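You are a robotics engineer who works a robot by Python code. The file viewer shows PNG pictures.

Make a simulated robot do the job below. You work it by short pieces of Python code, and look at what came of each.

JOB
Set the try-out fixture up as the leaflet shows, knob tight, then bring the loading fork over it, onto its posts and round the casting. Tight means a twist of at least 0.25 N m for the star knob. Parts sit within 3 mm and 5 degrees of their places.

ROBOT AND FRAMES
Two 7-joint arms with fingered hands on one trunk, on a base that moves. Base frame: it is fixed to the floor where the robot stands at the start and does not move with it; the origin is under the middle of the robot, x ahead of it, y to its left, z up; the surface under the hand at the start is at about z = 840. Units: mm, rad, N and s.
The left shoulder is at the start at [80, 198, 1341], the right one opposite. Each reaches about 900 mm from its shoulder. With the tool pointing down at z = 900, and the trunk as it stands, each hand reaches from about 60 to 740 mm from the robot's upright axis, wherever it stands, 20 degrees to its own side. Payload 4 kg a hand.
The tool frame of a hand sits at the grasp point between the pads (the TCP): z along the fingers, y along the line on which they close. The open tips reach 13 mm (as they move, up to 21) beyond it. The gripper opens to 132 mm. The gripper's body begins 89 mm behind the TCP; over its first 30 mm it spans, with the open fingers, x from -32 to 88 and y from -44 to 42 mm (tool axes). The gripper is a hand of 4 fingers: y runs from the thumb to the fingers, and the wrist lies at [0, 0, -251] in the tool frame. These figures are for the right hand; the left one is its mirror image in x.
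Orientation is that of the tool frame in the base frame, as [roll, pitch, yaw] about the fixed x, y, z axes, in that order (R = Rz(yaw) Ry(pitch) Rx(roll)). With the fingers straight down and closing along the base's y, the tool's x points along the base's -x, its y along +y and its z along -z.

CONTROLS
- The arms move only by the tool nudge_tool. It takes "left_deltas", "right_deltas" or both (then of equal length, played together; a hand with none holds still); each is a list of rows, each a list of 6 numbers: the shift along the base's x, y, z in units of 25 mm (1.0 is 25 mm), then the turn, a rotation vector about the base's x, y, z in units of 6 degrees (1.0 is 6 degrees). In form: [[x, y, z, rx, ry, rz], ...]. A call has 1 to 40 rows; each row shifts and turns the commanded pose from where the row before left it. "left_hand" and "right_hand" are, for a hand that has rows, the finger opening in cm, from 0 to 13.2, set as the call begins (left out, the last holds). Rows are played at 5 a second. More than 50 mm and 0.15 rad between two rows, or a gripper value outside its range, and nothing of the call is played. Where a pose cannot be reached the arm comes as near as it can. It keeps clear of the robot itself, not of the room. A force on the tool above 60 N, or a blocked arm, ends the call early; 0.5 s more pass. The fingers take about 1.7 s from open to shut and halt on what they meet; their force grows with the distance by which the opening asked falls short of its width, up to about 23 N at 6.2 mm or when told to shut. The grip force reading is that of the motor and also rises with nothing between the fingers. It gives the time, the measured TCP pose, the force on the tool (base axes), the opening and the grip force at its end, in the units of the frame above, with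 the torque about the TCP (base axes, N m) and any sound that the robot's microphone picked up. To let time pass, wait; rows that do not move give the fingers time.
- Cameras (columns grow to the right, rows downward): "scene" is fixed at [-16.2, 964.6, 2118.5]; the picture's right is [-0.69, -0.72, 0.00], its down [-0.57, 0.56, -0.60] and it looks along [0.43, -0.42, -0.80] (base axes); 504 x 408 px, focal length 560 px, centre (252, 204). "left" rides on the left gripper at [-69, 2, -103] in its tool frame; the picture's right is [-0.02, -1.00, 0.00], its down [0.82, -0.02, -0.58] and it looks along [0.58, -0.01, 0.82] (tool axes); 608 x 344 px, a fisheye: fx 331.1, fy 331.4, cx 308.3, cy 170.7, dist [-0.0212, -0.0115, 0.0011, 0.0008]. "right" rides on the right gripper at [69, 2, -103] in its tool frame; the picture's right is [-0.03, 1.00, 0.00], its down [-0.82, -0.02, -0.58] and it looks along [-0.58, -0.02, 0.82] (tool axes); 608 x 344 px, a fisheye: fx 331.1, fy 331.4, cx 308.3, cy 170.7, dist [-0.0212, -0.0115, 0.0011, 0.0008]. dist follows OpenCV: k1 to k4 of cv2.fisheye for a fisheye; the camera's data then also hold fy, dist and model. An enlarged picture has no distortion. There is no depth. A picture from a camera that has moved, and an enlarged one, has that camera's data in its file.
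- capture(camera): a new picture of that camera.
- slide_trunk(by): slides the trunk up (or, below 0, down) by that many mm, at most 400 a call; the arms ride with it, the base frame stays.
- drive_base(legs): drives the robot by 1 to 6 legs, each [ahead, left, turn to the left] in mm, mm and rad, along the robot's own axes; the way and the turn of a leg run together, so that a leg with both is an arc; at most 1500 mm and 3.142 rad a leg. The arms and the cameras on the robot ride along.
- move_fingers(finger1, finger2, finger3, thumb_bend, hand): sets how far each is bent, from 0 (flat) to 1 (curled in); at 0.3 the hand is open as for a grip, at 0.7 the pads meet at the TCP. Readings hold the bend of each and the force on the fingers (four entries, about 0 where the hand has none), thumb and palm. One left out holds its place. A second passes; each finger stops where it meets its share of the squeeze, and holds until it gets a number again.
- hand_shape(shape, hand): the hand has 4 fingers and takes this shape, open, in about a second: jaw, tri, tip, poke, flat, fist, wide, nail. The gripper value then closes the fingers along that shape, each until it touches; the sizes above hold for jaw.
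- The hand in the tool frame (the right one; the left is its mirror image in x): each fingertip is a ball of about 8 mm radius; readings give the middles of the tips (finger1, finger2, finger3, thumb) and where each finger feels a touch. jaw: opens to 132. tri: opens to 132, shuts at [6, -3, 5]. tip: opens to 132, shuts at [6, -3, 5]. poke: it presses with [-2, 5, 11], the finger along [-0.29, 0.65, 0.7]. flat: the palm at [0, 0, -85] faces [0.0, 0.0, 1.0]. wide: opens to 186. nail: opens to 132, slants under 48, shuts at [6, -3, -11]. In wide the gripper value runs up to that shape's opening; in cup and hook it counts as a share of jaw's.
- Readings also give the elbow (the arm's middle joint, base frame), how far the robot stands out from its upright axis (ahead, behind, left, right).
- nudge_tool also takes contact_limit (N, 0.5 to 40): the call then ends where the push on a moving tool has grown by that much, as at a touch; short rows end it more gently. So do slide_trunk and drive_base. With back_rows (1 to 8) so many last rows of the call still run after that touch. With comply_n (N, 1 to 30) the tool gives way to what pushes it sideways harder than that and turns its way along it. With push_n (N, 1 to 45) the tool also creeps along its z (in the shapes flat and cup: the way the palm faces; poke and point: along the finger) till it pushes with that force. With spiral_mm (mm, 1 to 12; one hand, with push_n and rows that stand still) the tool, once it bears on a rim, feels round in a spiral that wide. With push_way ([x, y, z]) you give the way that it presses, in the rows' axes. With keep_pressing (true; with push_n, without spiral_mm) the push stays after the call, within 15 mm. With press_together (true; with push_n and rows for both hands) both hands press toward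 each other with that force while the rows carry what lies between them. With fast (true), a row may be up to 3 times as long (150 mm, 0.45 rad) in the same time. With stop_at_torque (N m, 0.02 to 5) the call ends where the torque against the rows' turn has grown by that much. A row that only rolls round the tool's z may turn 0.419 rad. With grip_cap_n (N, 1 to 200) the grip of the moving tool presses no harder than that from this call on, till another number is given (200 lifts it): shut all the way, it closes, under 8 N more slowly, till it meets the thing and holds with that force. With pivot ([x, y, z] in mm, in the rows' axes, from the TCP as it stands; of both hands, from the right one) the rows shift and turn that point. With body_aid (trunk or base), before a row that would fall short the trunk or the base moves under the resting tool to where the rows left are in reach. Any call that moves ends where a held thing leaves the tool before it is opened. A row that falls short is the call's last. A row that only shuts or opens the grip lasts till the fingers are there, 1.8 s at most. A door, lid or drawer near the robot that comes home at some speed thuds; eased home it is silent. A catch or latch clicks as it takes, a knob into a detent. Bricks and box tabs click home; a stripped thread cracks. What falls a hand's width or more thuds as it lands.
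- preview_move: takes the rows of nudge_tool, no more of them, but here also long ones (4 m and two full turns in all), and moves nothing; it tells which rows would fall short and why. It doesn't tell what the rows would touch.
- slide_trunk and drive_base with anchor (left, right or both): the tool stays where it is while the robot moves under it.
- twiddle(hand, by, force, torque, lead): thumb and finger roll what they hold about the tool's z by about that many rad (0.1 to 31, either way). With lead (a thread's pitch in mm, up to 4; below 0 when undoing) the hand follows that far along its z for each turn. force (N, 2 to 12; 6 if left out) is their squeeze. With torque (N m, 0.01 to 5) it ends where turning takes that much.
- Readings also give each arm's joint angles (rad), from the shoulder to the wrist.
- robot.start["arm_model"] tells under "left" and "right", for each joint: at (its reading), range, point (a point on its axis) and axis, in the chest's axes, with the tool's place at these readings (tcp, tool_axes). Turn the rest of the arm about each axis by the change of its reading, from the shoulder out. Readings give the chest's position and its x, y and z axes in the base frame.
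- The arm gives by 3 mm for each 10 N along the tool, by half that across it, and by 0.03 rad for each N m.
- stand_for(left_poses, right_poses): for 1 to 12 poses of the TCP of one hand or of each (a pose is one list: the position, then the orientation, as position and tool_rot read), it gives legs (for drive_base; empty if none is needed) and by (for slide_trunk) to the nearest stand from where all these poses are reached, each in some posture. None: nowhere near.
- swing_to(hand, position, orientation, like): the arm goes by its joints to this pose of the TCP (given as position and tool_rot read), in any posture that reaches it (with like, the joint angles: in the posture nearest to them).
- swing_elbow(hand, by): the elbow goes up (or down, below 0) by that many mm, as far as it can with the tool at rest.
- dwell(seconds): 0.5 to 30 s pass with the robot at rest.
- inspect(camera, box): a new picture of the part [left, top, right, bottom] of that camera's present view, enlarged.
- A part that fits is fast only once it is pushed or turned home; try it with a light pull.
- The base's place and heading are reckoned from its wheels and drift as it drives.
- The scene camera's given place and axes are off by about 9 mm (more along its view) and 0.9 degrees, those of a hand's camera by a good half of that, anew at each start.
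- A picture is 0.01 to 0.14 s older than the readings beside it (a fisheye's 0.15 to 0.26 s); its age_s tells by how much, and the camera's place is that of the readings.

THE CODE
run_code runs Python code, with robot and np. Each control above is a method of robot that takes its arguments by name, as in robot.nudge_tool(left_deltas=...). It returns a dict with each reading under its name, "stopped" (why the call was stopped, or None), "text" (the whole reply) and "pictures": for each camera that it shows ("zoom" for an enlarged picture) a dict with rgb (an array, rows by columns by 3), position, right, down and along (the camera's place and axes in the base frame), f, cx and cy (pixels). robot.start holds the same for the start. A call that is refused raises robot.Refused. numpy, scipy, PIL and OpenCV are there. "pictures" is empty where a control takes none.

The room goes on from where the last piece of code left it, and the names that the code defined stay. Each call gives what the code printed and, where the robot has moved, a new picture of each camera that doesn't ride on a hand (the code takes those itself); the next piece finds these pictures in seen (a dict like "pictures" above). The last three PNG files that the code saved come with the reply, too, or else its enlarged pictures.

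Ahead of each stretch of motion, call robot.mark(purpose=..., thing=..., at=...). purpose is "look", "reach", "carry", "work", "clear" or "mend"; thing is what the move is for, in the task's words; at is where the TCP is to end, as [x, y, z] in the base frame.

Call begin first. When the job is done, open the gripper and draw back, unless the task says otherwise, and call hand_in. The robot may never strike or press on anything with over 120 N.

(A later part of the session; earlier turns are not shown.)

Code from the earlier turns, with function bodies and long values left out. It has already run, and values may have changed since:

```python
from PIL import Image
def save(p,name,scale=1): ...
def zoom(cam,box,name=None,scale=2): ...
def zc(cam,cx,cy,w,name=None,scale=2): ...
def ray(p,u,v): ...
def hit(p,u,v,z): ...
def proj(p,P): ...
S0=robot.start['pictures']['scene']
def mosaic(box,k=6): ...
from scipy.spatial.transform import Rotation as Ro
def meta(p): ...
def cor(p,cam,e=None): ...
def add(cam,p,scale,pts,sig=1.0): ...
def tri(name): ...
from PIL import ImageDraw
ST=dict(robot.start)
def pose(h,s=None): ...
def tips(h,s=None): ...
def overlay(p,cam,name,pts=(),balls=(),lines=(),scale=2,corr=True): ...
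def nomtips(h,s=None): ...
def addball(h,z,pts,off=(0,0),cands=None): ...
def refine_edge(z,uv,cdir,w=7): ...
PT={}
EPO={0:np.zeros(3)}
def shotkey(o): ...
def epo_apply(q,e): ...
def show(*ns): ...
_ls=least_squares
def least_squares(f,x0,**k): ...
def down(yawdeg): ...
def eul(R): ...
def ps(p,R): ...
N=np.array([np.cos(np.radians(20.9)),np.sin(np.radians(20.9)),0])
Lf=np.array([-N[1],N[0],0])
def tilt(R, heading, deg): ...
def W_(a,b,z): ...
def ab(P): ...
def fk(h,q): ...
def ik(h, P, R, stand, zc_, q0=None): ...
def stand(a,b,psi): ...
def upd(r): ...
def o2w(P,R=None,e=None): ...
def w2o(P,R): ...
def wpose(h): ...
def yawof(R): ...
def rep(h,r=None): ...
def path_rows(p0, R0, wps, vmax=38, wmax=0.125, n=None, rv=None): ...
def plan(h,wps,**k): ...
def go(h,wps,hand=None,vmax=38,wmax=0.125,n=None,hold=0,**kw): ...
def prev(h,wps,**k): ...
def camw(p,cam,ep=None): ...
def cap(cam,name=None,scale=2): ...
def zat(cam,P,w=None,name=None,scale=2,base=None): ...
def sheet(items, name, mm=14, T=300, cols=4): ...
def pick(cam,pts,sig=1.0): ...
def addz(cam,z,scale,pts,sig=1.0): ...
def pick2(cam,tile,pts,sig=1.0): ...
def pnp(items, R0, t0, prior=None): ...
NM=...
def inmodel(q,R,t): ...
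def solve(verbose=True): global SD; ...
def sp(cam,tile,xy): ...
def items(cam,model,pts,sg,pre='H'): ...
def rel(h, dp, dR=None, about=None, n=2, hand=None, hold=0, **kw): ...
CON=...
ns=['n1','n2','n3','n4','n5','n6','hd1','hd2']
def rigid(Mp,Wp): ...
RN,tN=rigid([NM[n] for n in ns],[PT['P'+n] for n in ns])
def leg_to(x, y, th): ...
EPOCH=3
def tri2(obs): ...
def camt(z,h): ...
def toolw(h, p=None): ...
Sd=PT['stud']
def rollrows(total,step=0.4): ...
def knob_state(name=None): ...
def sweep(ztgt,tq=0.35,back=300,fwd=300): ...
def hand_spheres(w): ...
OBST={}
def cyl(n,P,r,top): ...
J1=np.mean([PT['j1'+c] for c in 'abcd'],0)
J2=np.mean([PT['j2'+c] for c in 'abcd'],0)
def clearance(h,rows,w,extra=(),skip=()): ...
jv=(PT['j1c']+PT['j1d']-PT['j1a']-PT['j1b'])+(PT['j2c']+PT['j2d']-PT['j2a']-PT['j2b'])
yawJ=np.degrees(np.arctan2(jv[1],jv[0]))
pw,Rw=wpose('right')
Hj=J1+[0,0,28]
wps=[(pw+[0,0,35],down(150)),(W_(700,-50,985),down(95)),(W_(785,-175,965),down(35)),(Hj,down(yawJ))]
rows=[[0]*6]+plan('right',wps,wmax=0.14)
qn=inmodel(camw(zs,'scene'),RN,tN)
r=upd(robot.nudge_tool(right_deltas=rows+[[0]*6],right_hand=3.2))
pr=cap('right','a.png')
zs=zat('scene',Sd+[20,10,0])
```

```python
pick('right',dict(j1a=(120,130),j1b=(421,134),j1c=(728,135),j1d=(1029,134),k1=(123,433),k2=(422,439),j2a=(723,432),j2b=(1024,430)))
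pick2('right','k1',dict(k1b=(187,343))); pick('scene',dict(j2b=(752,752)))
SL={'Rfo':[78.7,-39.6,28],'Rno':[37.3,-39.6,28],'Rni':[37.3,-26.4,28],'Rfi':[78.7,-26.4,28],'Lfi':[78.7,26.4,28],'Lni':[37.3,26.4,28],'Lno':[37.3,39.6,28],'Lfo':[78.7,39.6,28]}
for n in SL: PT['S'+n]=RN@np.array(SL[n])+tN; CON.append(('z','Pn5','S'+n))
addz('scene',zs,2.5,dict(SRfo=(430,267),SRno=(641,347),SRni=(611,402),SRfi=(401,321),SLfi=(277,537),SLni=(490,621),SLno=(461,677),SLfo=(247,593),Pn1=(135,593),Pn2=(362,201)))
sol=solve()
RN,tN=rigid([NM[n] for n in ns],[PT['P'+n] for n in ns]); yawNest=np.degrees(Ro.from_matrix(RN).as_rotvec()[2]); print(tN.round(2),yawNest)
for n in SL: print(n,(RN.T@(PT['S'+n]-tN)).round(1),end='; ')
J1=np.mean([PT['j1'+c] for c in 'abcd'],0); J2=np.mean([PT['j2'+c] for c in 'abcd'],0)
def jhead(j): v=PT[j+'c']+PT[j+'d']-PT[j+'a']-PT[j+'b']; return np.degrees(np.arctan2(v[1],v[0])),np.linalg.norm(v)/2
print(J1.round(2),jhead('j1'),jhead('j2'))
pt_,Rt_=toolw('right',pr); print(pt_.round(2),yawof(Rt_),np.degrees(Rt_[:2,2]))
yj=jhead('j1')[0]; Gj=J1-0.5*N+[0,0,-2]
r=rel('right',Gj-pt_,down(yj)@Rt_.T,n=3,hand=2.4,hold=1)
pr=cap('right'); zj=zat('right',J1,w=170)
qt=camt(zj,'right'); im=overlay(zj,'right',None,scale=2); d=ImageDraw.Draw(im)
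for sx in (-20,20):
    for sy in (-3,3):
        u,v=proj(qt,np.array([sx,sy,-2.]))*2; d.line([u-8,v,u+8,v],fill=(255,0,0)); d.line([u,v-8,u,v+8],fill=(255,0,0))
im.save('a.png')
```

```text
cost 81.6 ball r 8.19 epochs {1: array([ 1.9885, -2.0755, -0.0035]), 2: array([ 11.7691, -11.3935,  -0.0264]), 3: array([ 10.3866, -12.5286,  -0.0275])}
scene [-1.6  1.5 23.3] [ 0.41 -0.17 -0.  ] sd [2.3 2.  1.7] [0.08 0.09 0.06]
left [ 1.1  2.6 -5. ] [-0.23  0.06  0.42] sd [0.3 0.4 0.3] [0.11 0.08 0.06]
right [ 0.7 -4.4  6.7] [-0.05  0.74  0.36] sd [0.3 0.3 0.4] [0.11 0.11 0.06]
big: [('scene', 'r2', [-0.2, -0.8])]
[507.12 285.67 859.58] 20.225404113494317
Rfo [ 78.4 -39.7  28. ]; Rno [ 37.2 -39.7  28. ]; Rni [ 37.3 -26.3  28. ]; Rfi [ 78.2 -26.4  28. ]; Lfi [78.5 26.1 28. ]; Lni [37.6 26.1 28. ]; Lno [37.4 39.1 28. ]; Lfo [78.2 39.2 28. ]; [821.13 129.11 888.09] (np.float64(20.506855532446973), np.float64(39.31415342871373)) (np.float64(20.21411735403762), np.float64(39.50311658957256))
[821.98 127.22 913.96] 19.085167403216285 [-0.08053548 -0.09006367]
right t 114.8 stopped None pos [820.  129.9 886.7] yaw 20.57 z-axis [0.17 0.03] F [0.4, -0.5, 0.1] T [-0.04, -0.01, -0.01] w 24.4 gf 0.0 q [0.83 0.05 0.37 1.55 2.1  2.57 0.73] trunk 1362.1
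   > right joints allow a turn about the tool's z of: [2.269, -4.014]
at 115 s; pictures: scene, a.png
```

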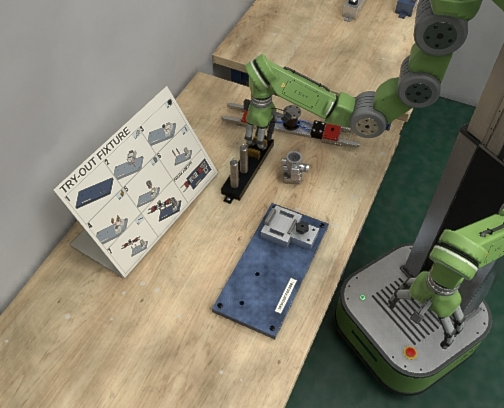

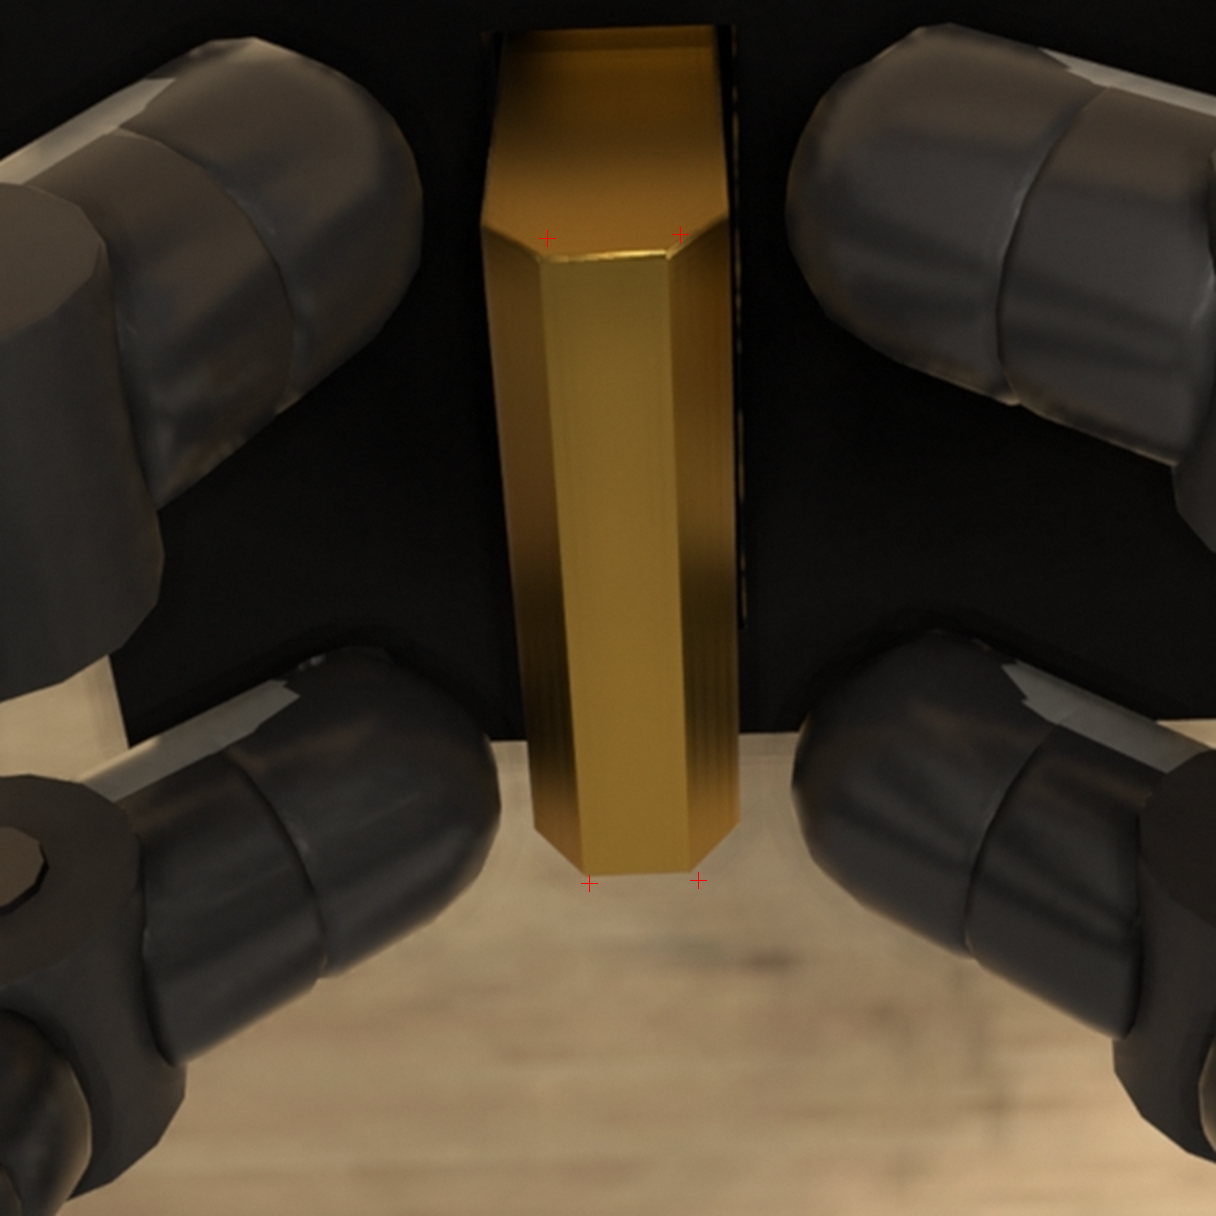

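```python
r=upd(robot.nudge_tool(right_deltas=[[0]*6]*2,right_hand=0,grip_cap_n=14)); rep('right',r); print(ST['right_fingertips'],ST['right_finger forces'])
SR=np.mean([PT['SR'+c] for c in ['fo','no','ni','fi']],0); SLc=np.mean([PT['SL'+c] for c in ['fo','no','ni','fi']],0); print(SR.round(2),SLc.round(2))
pw,Rw=wpose('right')
jawS=np.array([[x,0,z,7] for x in (-15,0,15) for z in (8,24)],float)
Hj=SR-0.5*N+[0,0,40]
wps=[(pw+[0,0,14],Rw),(pw+[0,0,40],Rw),(W_(750,-110,975),Rw),(W_(665,10,958),down(yawNest)),(Hj,down(yawNest))]
rows=plan('right',wps,vmax=30)
print(clearance('right',rows,12,extra=jawS)); rr=robot.preview_move(right_deltas=rows); print(rr['text'])
if 'every row' in rr['text'] and ST['right_grip_width']>5:
    robot.mark(purpose='carry',thing='first brass jaw',at=[float(SR[0]),float(SR[1]),902])
    r=upd(robot.nudge_tool(right_deltas=rows+[[0]*6]*2)); rep('right',r)
    pr=cap('right','a.png')
    zs=zat('scene',SR+[0,0,10],name='b.png',scale=2.5)
    zj=zat('right',SR+[0,0,25],w=190,name='c.png')
```

```text
right t 116.2 stopped None pos [819.8 129.9 886.4] yaw 20.57 z-axis [0.13 0.15] F [-0.6, -0.1, 0.7] T [0.0, 0.02, -0.01] w 8.9 gf 14.1 q [0.83 0.05 0.37 1.55 2.1  2.57 0.73] trunk 1362.0
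   > right joints allow a turn about the tool's z of: [2.269, -4.014]
[[18.3, 9.9, 4.4], [-17.7, 10.4, 4.9], [-17.9, -12.1, 5.6], [18.0, -12.2, 4.8]] [11.9, 11.6, 11.4, 0.0, 11.8, 0.1]
[572.76 274.66 887.58] [550.19 336.28 887.58]
{'p1': (32.6, 5), 'p1pin': (32.8, 5), 'casting': (10.4, 7), 'knob': (19.5, 13)}
every row is in reach
right fingertips at the last pose, as now bent (base frame): [[541.0, 289.0, 923.0], [575.0, 302.0, 923.0], [583.0, 282.0, 923.0], [549.0, 268.0, 923.0]]
right t 119.5 stopped None pos [572.7 274.4 928.9] yaw 20.57 z-axis [0.28 0.07] F [-0.4, 0.5, -1.0] T [0.01, 0.03, -0.01] w 8.9 gf 13.4 q [ 0.07 -0.15  0.61  1.58  1.92  2.78  1.31] trunk 1374.3
   > right joints allow a turn about the tool's z of: [1.745, -4.712]
at 120 s; pictures: scene, a.png, b.png, c.png
```

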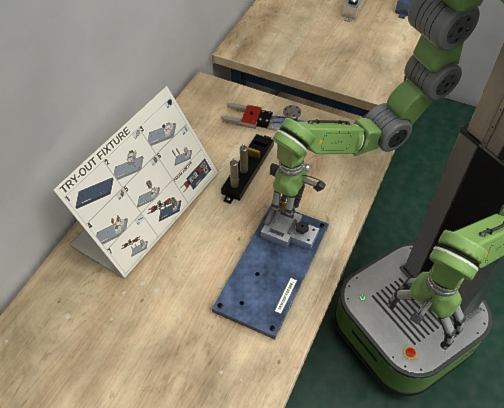

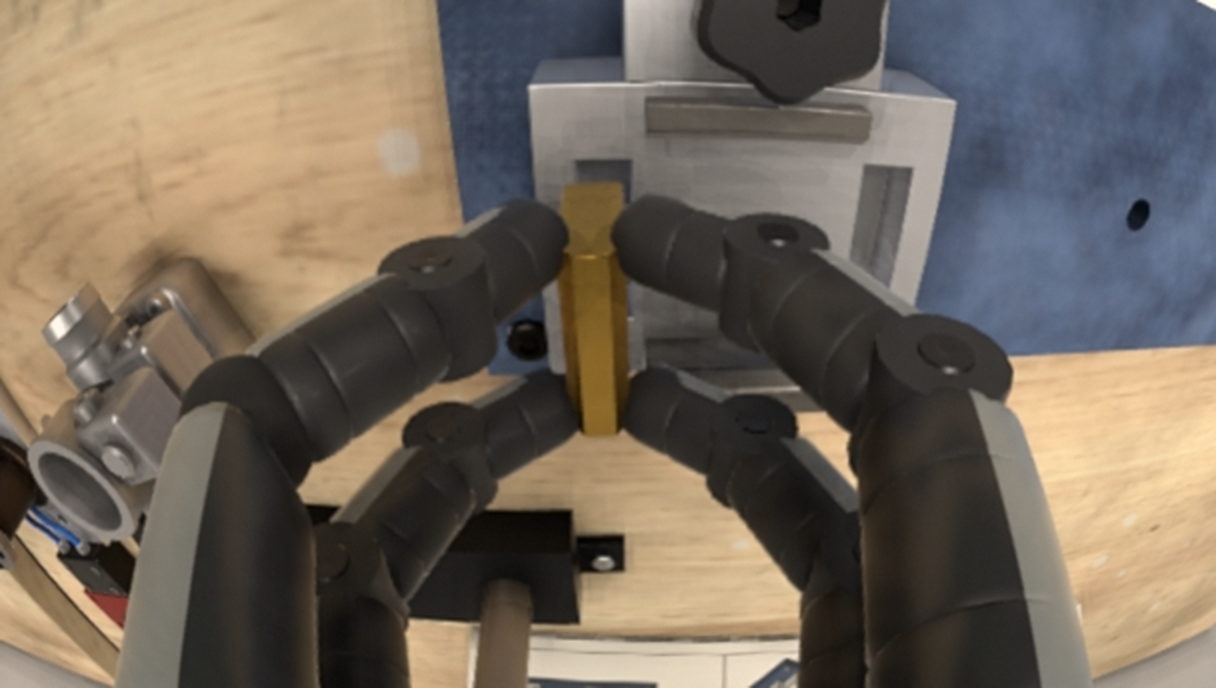

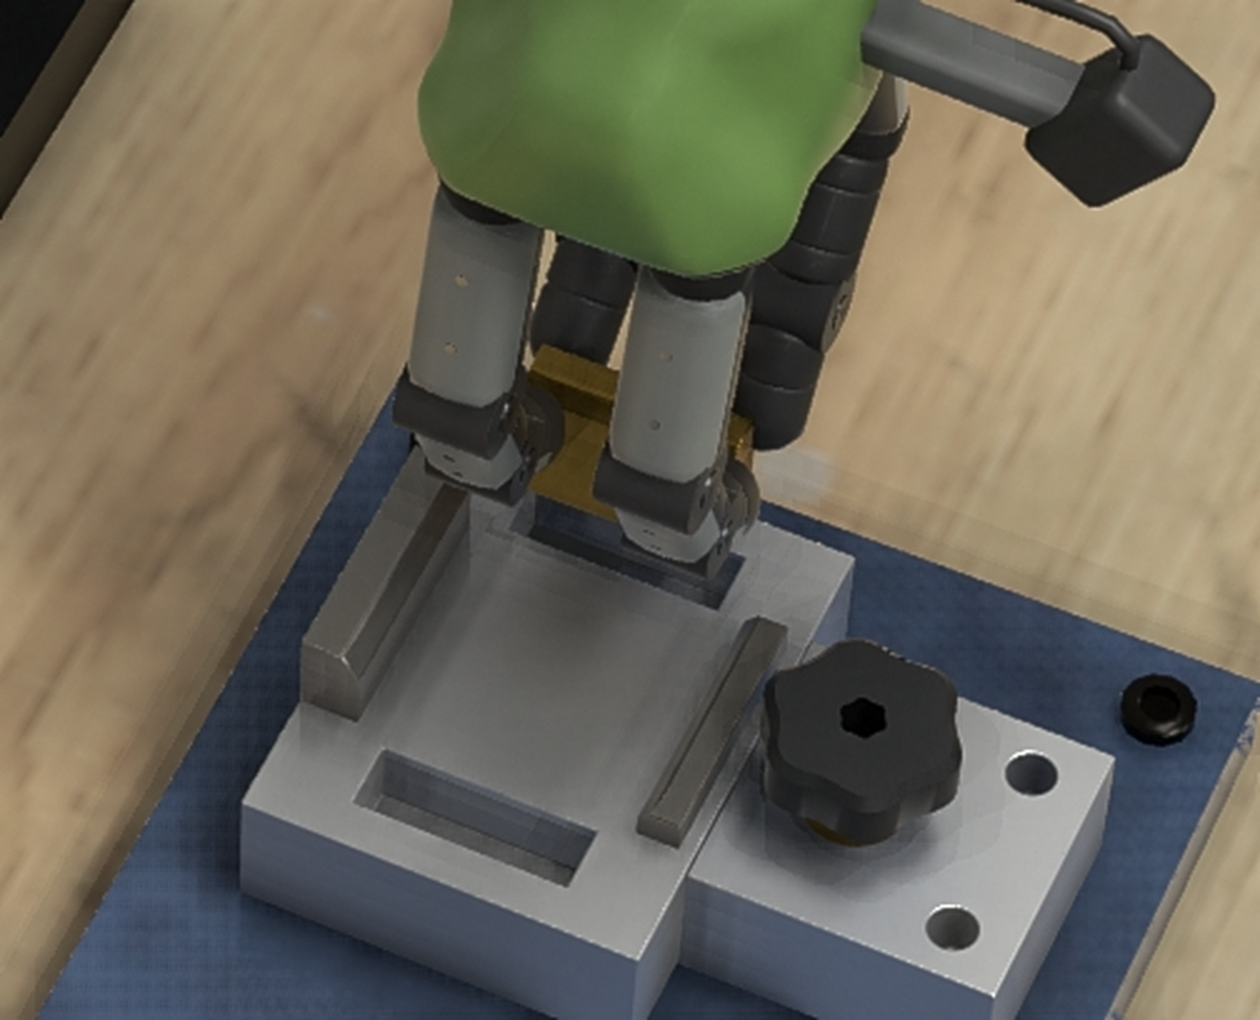

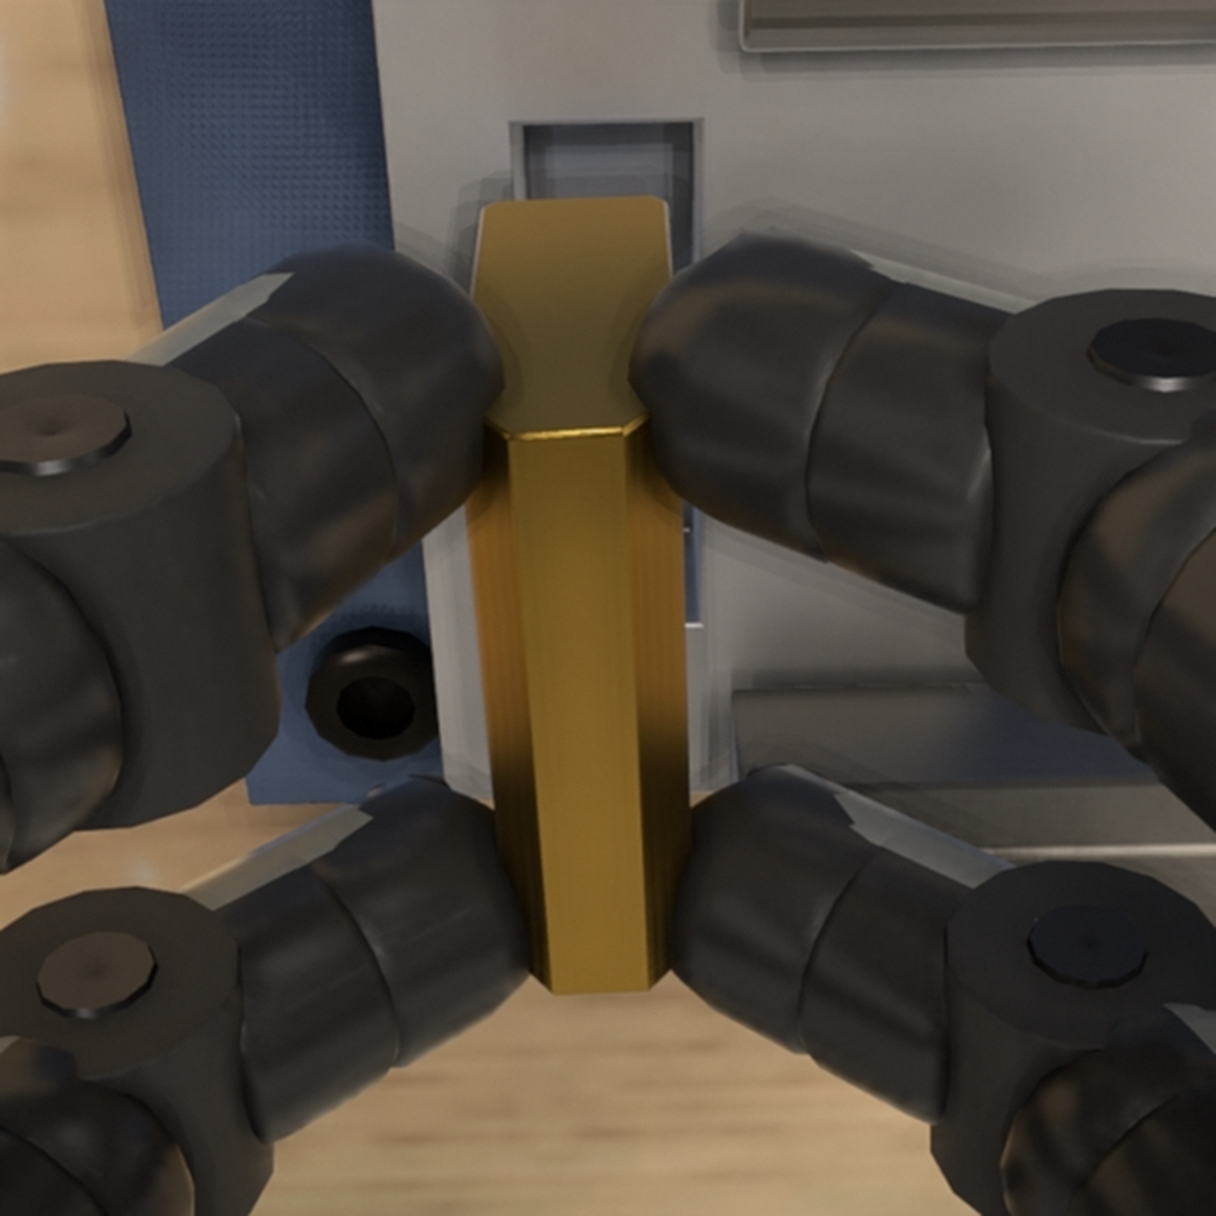

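```python
pw,Rw=wpose('right'); Rj0=np.stack([N,Lf,[0,0,1]],1); tj0=pw+[0,0,1.5]-1*Lf
JM=dict(a=[-19.7,-2.9,0],b=[-19.7,2.9,0],c=[19.7,-2.9,0],d=[19.7,2.9,0])
sheet([('right',n) for n in ['Pn3','Pn4','SRno','SRni','SLni','SLno','D','h2']]+[('scene',('H'+n,Rj0@np.array(JM[n])+tj0)) for n in 'abcd'],'a.png',mm=8)
```

```text
at 120 s; pictures: a.png
```

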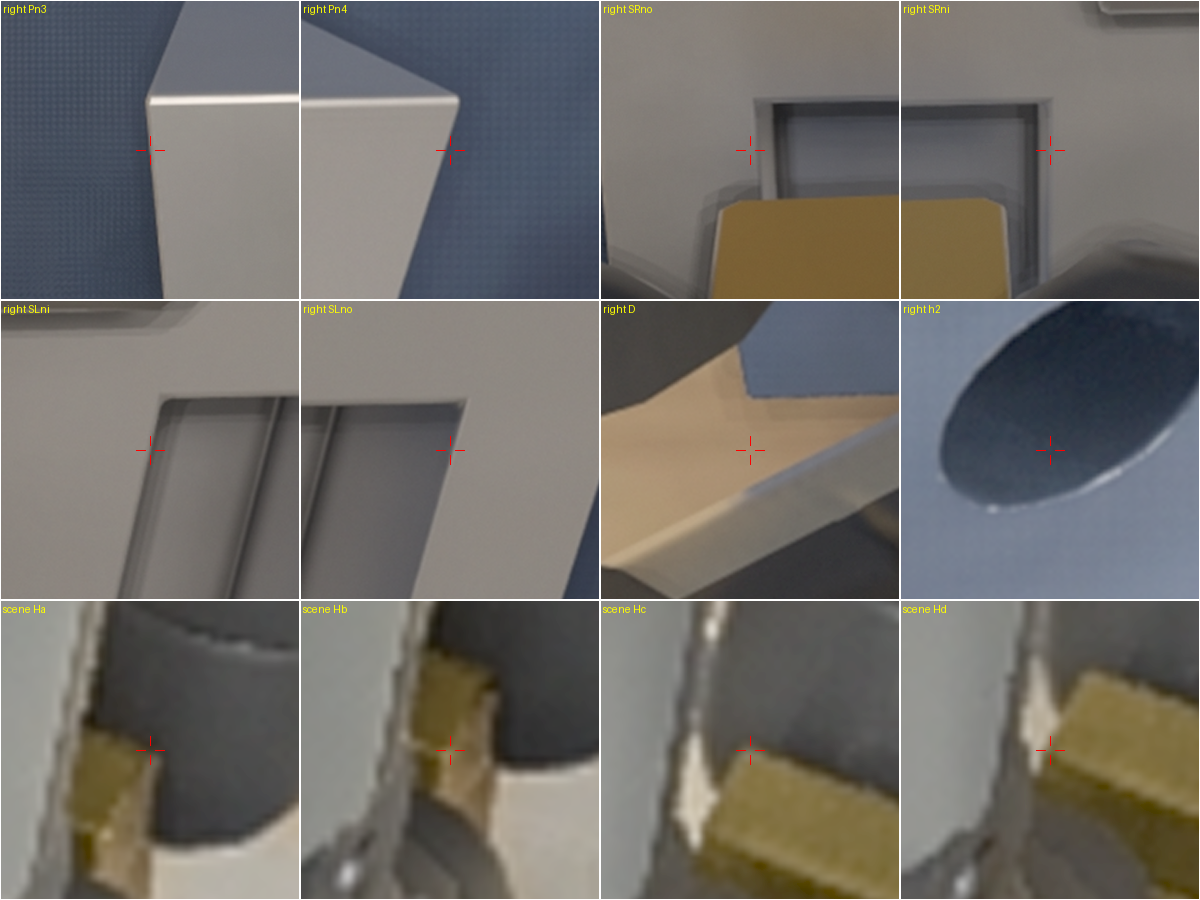

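```python
pick('right',dict(Pn3=(146,99),Pn4=(460,99),SRno=(755,99),SRni=(1052,98),SLni=(161,398),SLno=(467,400),D=(748,396)))
sol=solve(False)
RN,tN=rigid([NM[n] for n in ns],[PT['P'+n] for n in ns])
def jawfit(its,bot,edge,R0,t0,H=None):
    def f(x):
        R=Ro.from_rotvec(x[3:6]).as_matrix()@R0; t_=t0+x[:3]; H_=x[6]; r=[]
        for q,m,uv,sg in its+[(q,[m[0],m[1],-H_],uv,sg) for q,m,uv,sg in bot]:
            P=R@np.asarray(m,float)+t_; r+=list((proj(q,P)-uv)/q['f']*((P-q['position'])@q['along'])/sg)
        for q,y,uv in edge:
            P=R@np.array([0,y,-H_+0.5])+t_; d=ray(q,*uv); n_=np.cross(d,R[:,0]); r.append((P-q['position'])@n_/np.linalg.norm(n_)/0.3)
        r+=list(x[3:6]/0.03); r.append((H_-(H or 31))/(0.2 if H else 10))
        return np.array(r)
    s=_ls(f,np.r_[np.zeros(6),31],method='lm'); x=s.x
    return Ro.from_rotvec(x[3:6]).as_matrix()@R0,t0+x[:3],x[6],s.fun
q=camw(zj,'right'); qs=camw(zs,'scene')
its=[(q,JM[n],np.array(uv)/2,0.15) for n,uv in dict(a=(511,436),b=(624,431),c=(552,995),d=(648,991)).items()]
its+=items('scene',JM,dict(a=(141,752),b=(445,745),c=(746,752),d=(1050,748)),0.35)
bot=[(q,[-20,-5.5],np.array([488,202])/2,0.15),(q,[-20,5.5],np.array([661,196])/2,0.15)]
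edge=[(qs,5.8,np.array([535,492])/2.5),(qs,5.8,np.array([615,519])/2.5)]
Rj,tj,HJ,res=jawfit(its,bot,edge,Rj0,tj0)
SR=np.mean([PT['SR'+c] for c in ['fo','no','ni','fi']],0); SLc=np.mean([PT['SL'+c] for c in ['fo','no','ni','fi']],0)
print('H',HJ,'rot vs nest',np.degrees(RN.T@Ro.from_matrix(Rj@RN.T).as_rotvec()).round(2),'bottom-slot',(RN.T@(tj+Rj@[0,0,-HJ]-SR)).round(2),'top-slot',(RN.T@(tj-SR)).round(2)); print(res.round(1))
pt_,Rt_=toolw('right',pr); print('tool',pt_.round(2),wpose('right')[0].round(2),'jaw in tool',(Rt_.T@(tj-pt_)).round(2))
```

```text
H 31.18191805978775 rot vs nest [-0.15 -0.38  0.82] bottom-slot [ 0.55 -1.67 11.19] top-slot [ 0.34 -1.59 42.37]
[-0.  -0.2 -0.2  0.2  0.9 -0.3 -0.6  0.1  0.4 -0.6 -0.1  0.5 -0.3 -0.8
 -0.9 -0.1  0.3 -0.1 -0.1 -0.1  1.  -0.5  0.  -0.2  0.1  0. ]
tool [572.59 273.62 928.59] [573.48 274.59 928.9 ] jaw in tool [-0.94 -0.72 -1.2 ]
at 120 s; pictures: none, as the robot has not moved
```

```python
bj=tj+Rj@[0,0,-HJ]
r=rel('right',SR+[0,0,2]-bj,RN@Rj.T,about=bj,n=2,hold=2)
def nearview(P,name,w=75):
    z=zat('right',P,w=w); im=np.asarray(z['rgb']).astype(float); g=np.clip(np.log(0.42)/np.log(im.mean()/255),0.5,1)
    Image.fromarray((255*(im/255)**g).astype(np.uint8)).resize((1216,1216),Image.LANCZOS).save(name); return z
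zj=nearview(SR-20*N,'a.png')
zs=zat('scene',SR+[0,0,10],name='b.png',scale=2.5)
```

```text
right t 120.4 stopped None pos [572.1 276.  918.6] yaw 19.79 z-axis [ 0.07 -0.19] F [0.8, 0.7, -1.0] T [-0.02, -0.01, -0.02] w 8.9 gf 14.3 q [ 0.07 -0.12  0.56  1.59  1.96  2.74  1.35] trunk 1374.3
   > right joints allow a turn about the tool's z of: [1.745, -4.887]
at 120 s; pictures: scene, a.png, b.png
```

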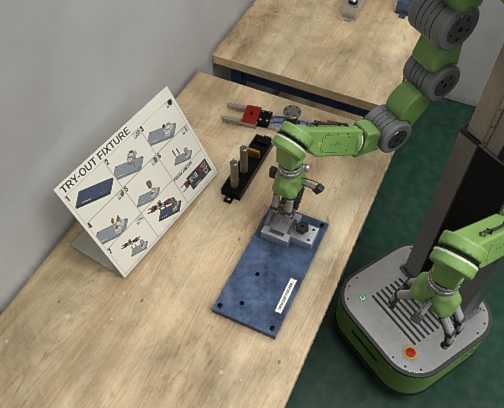

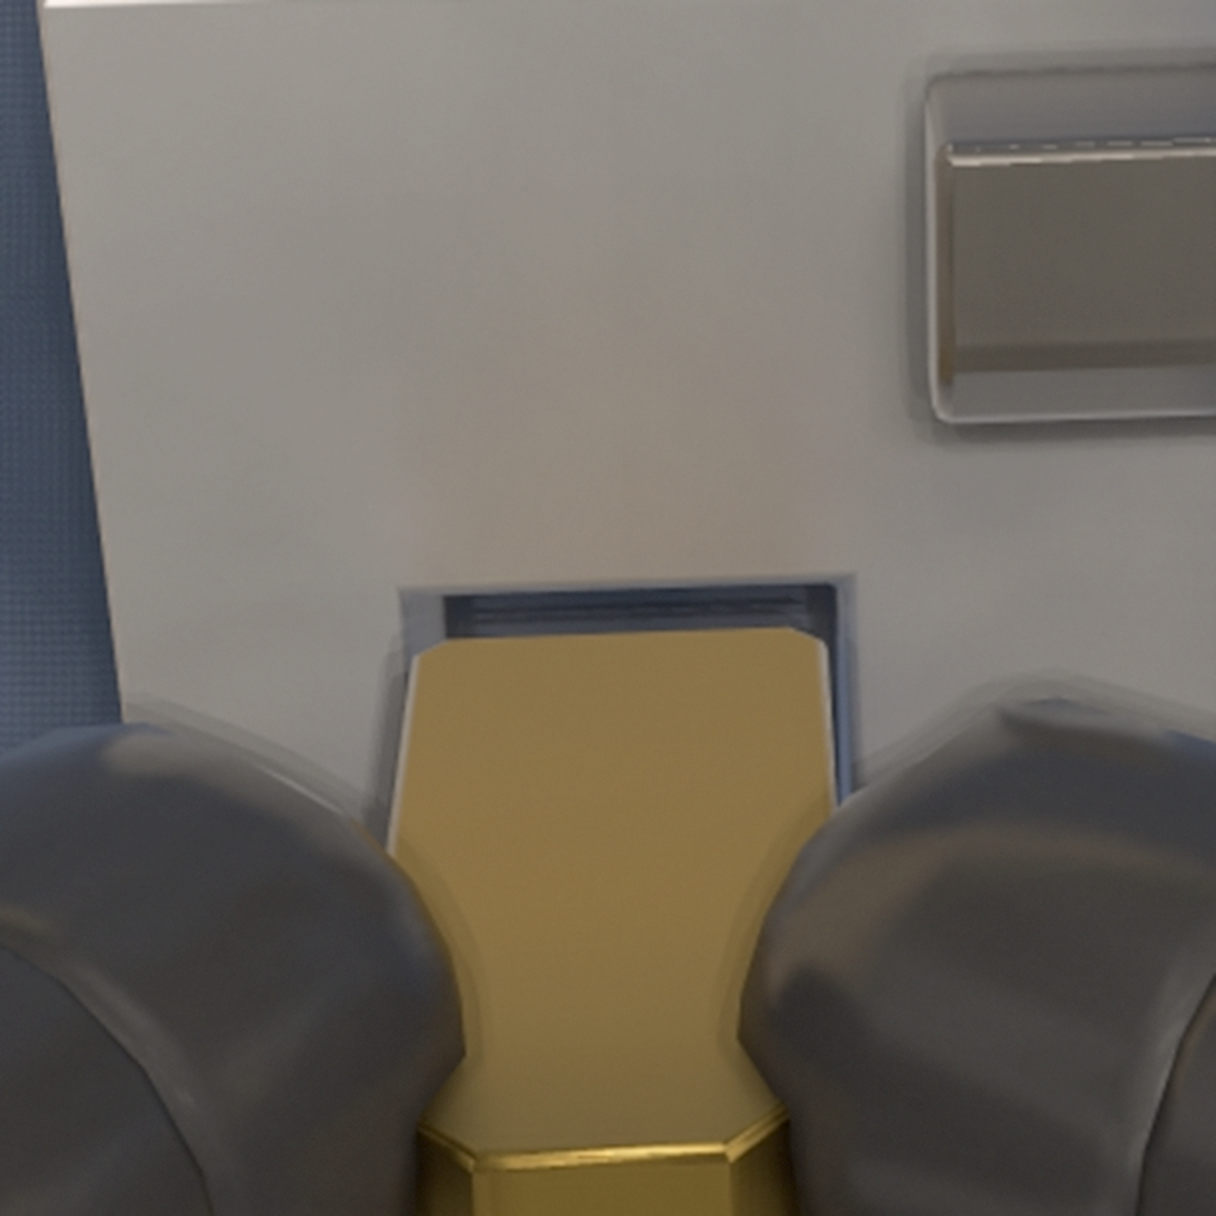

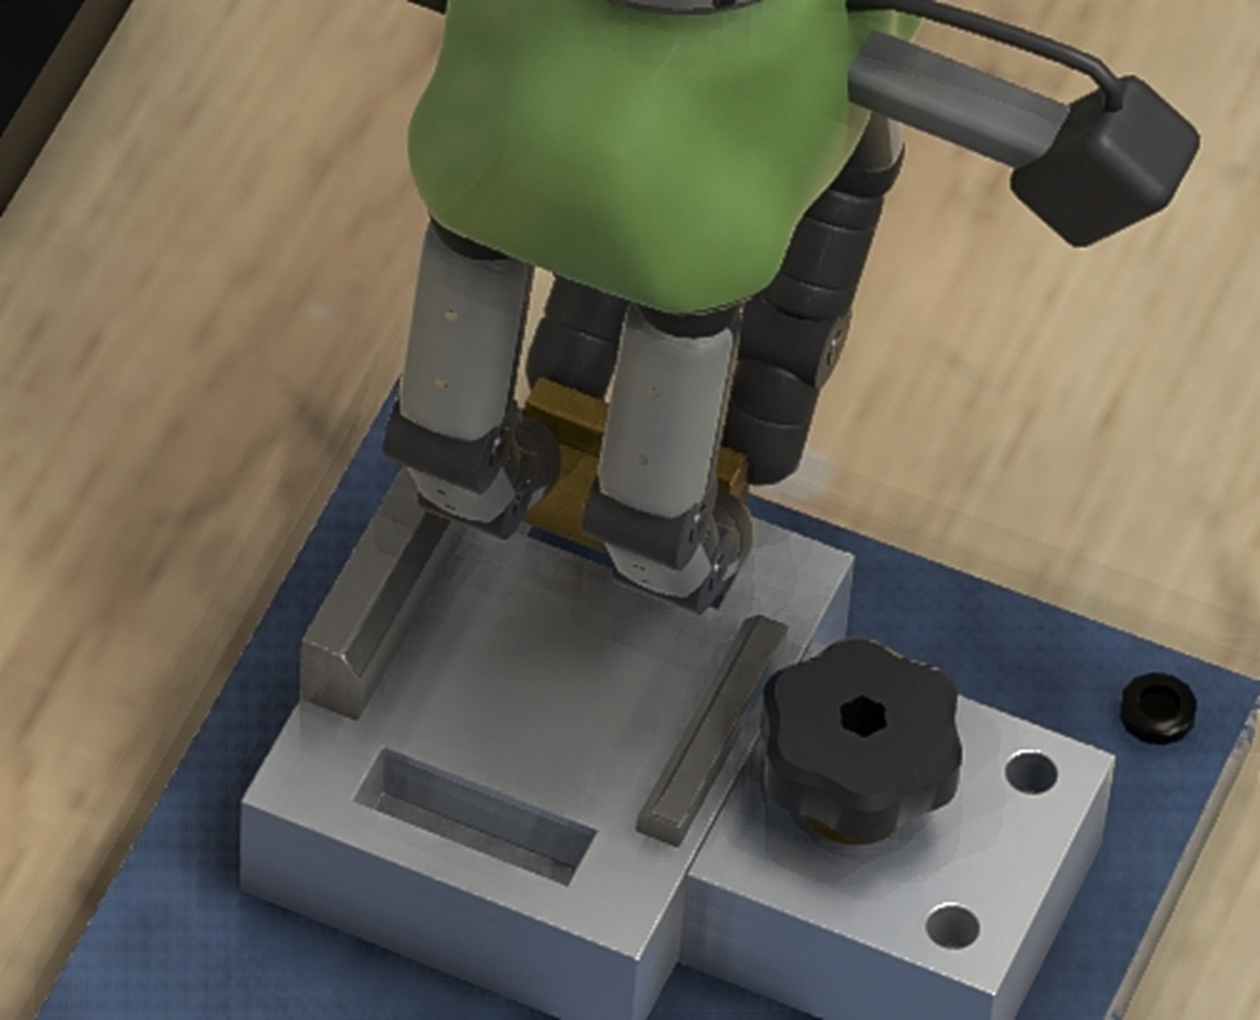

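```python
r=rel('right',0.25*Lf+[0,0,-18],n=6,contact_limit=5)
print(ST['right_finger forces'],ST.get('right_touch'))
zs=zat('scene',SR+[0,0,10]); overlay(zs,'scene','b.png',pts=[SR+RN@np.array(JM[n])+[0,0,HJ-14] for n in 'abcd'],scale=2.5)
```

```text
right t 121.4 stopped stopped in row 3 (right hand): the force on the tool changed by as much as was asked; the commanded pose now lies on the row's line, as far along as the tool got pos [572.  275.2 917.4] yaw 19.79 z-axis [-0.04 -0.23] F [0.2, 0.0, 0.3] T [0.02, 0.04, 0.03] w 9.6 gf 13.9 q [ 0.07 -0.12  0.55  1.6   1.96  2.73  1.36] trunk 1374.3
   > right joints allow a turn about the tool's z of: [1.745, -4.887]
   > stopped in row 3 (right hand): the force on the tool changed by as much as was asked; the commanded pose now lies on the row's line, as far along as the tool got
[12.9, 11.7, 11.7, 0.0, 13.2, 0.0] [[17.6, 4.7, 4.7], [-17.5, 4.6, 5.1], [-18.1, -7.3, 4.9], [19.5, -6.9, 6.1]]
at 121 s; pictures: scene, b.png
```

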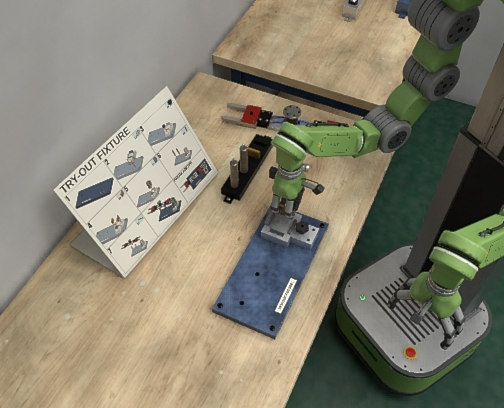

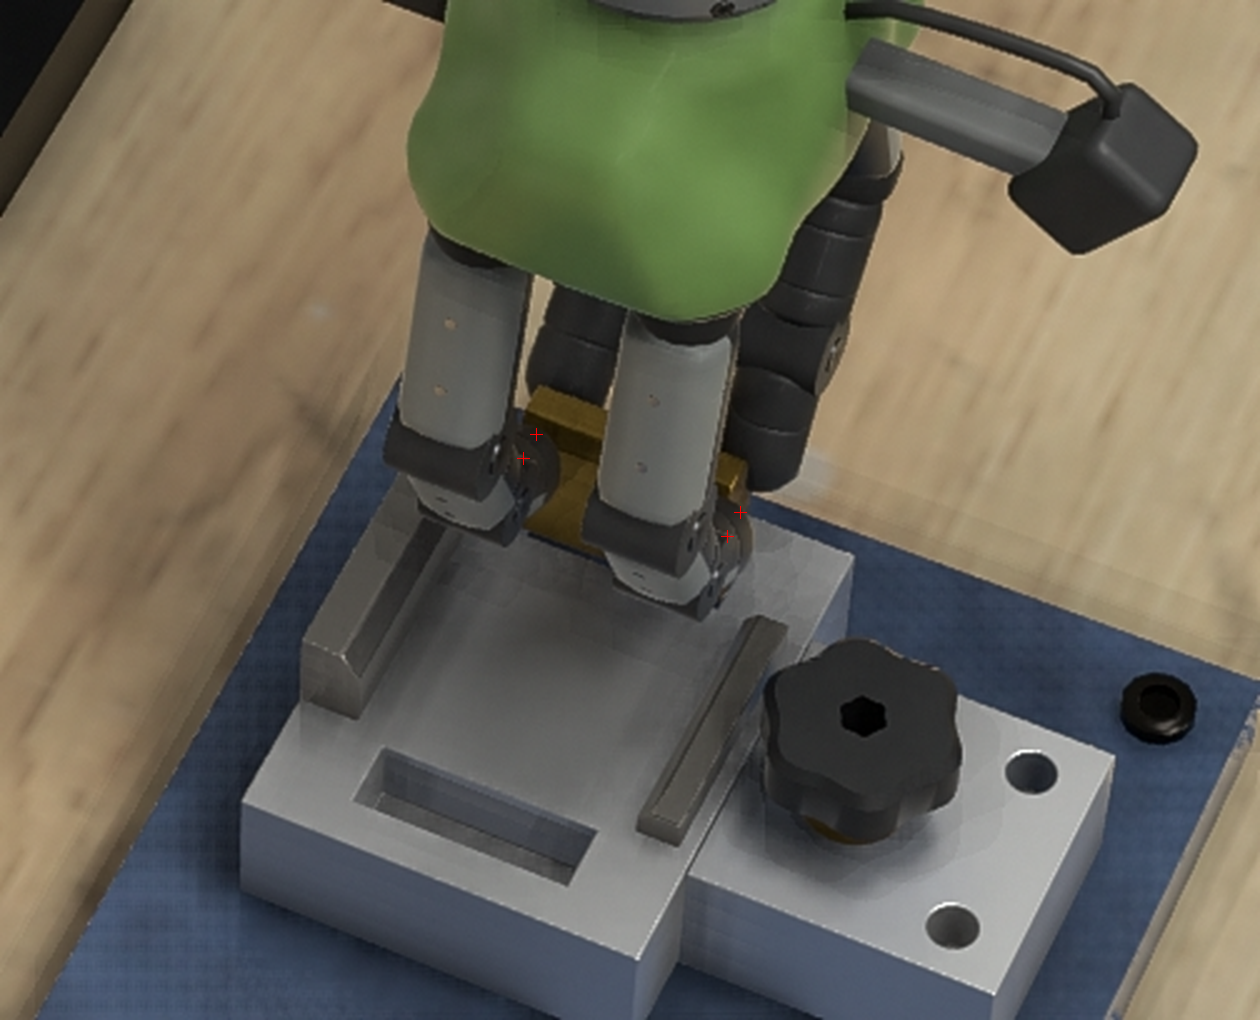

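```python
zj2=nearview(SR-20*N,'a.png')
```

```text
at 121 s; pictures: a.png
```

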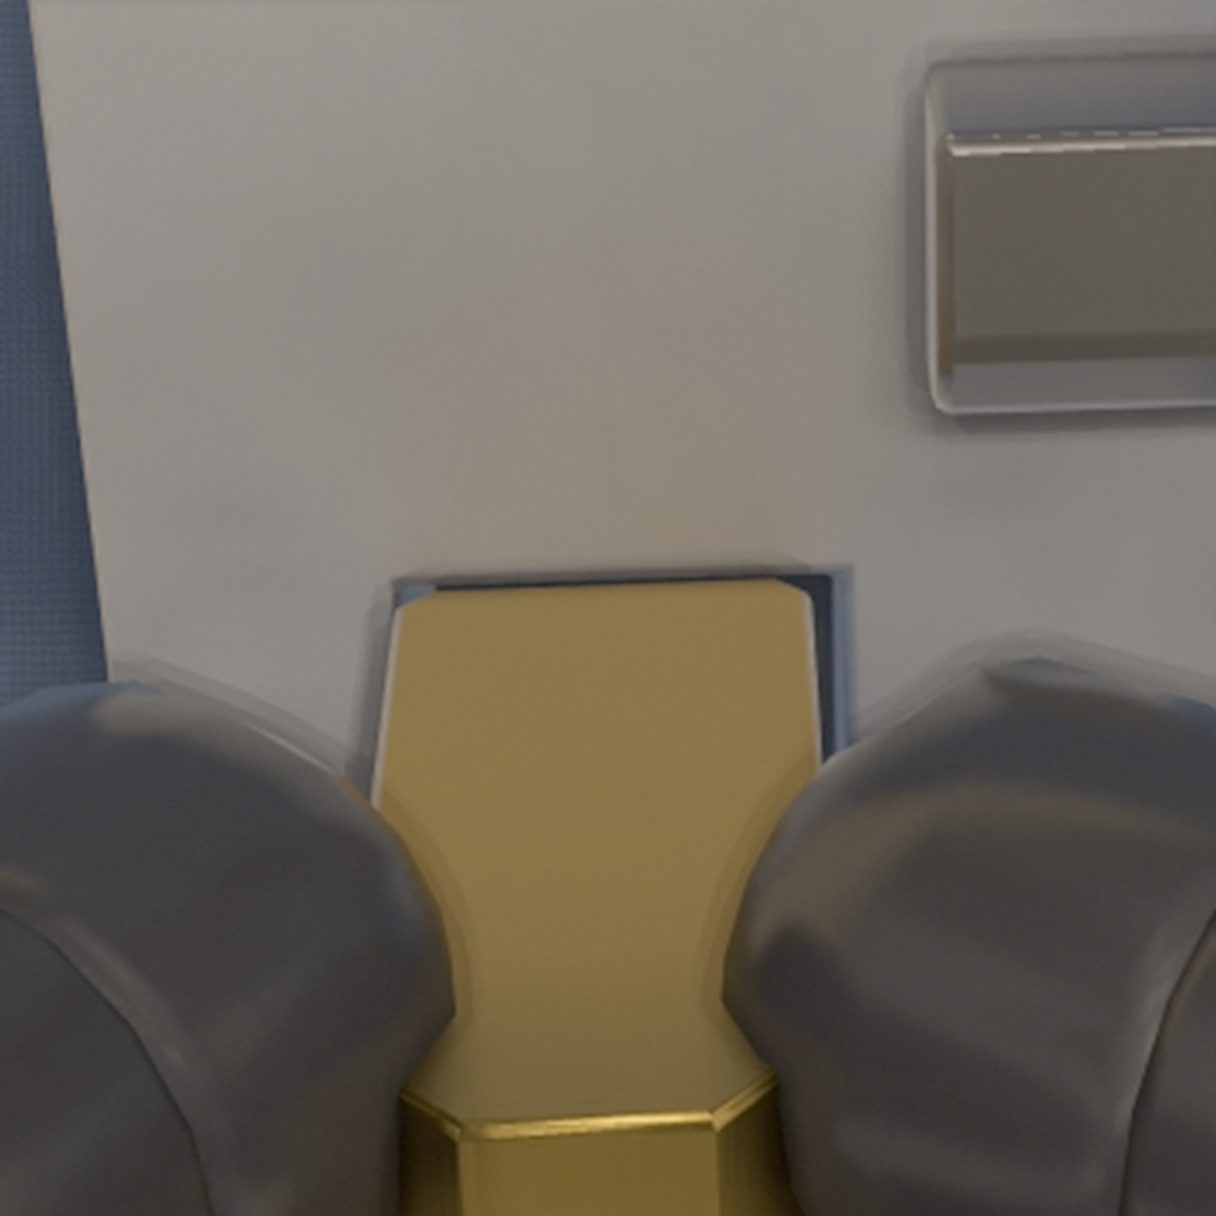

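```python
Rz=Ro.from_euler('z',-EPO[EPOCH][2]).as_matrix()
d0=Rz@(0.6*Lf+0.25*N)
rows=[[d0[0]/25,d0[1]/25,0.2/25,0,0,0],[0]*6]+[[0,0,-1.5/25,0,0,0]]*2+[[0,0,-3.3/25,0,0,0]]*4
r=upd(robot.nudge_tool(right_deltas=rows,contact_limit=5)); rep('right',r)
print(ST['right_finger forces'],ST.get('right_touch'))
zj2=nearview(SR-20*N,'a.png')
zs=zat('scene',SR+[0,0,10]); overlay(zs,'scene','b.png',pts=[SR+RN@np.array(JM[n])+[0,0,HJ-14] for n in 'abcd'],scale=2.5)
```

```text
right t 123.8 stopped stopped in row 8 (right hand): the force on the tool changed by as much as was asked; the commanded pose now lies on the row's line, as far along as the tool got pos [571.6 277.1 905.2] yaw 19.79 z-axis [ 0.07 -0.19] F [1.0, -1.3, -0.6] T [-0.01, -0.02, -0.04] w 9.6 gf 14.3 q [ 0.07 -0.09  0.46  1.62  2.03  2.65  1.43] trunk 1374.3
   > right joints allow a turn about the tool's z of: [1.745, -4.887]
   > stopped in row 8 (right hand): the force on the tool changed by as much as was asked; the commanded pose now lies on the row's line, as far along as the tool got
[12.5, 11.9, 12.5, 0.0, 13.3, 0.1] [[17.4, 5.3, 5.0], [-17.9, 4.9, 5.4], [-18.1, -6.8, 4.8], [18.9, -6.9, 6.0]]
at 124 s; pictures: scene, a.png, b.png
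```

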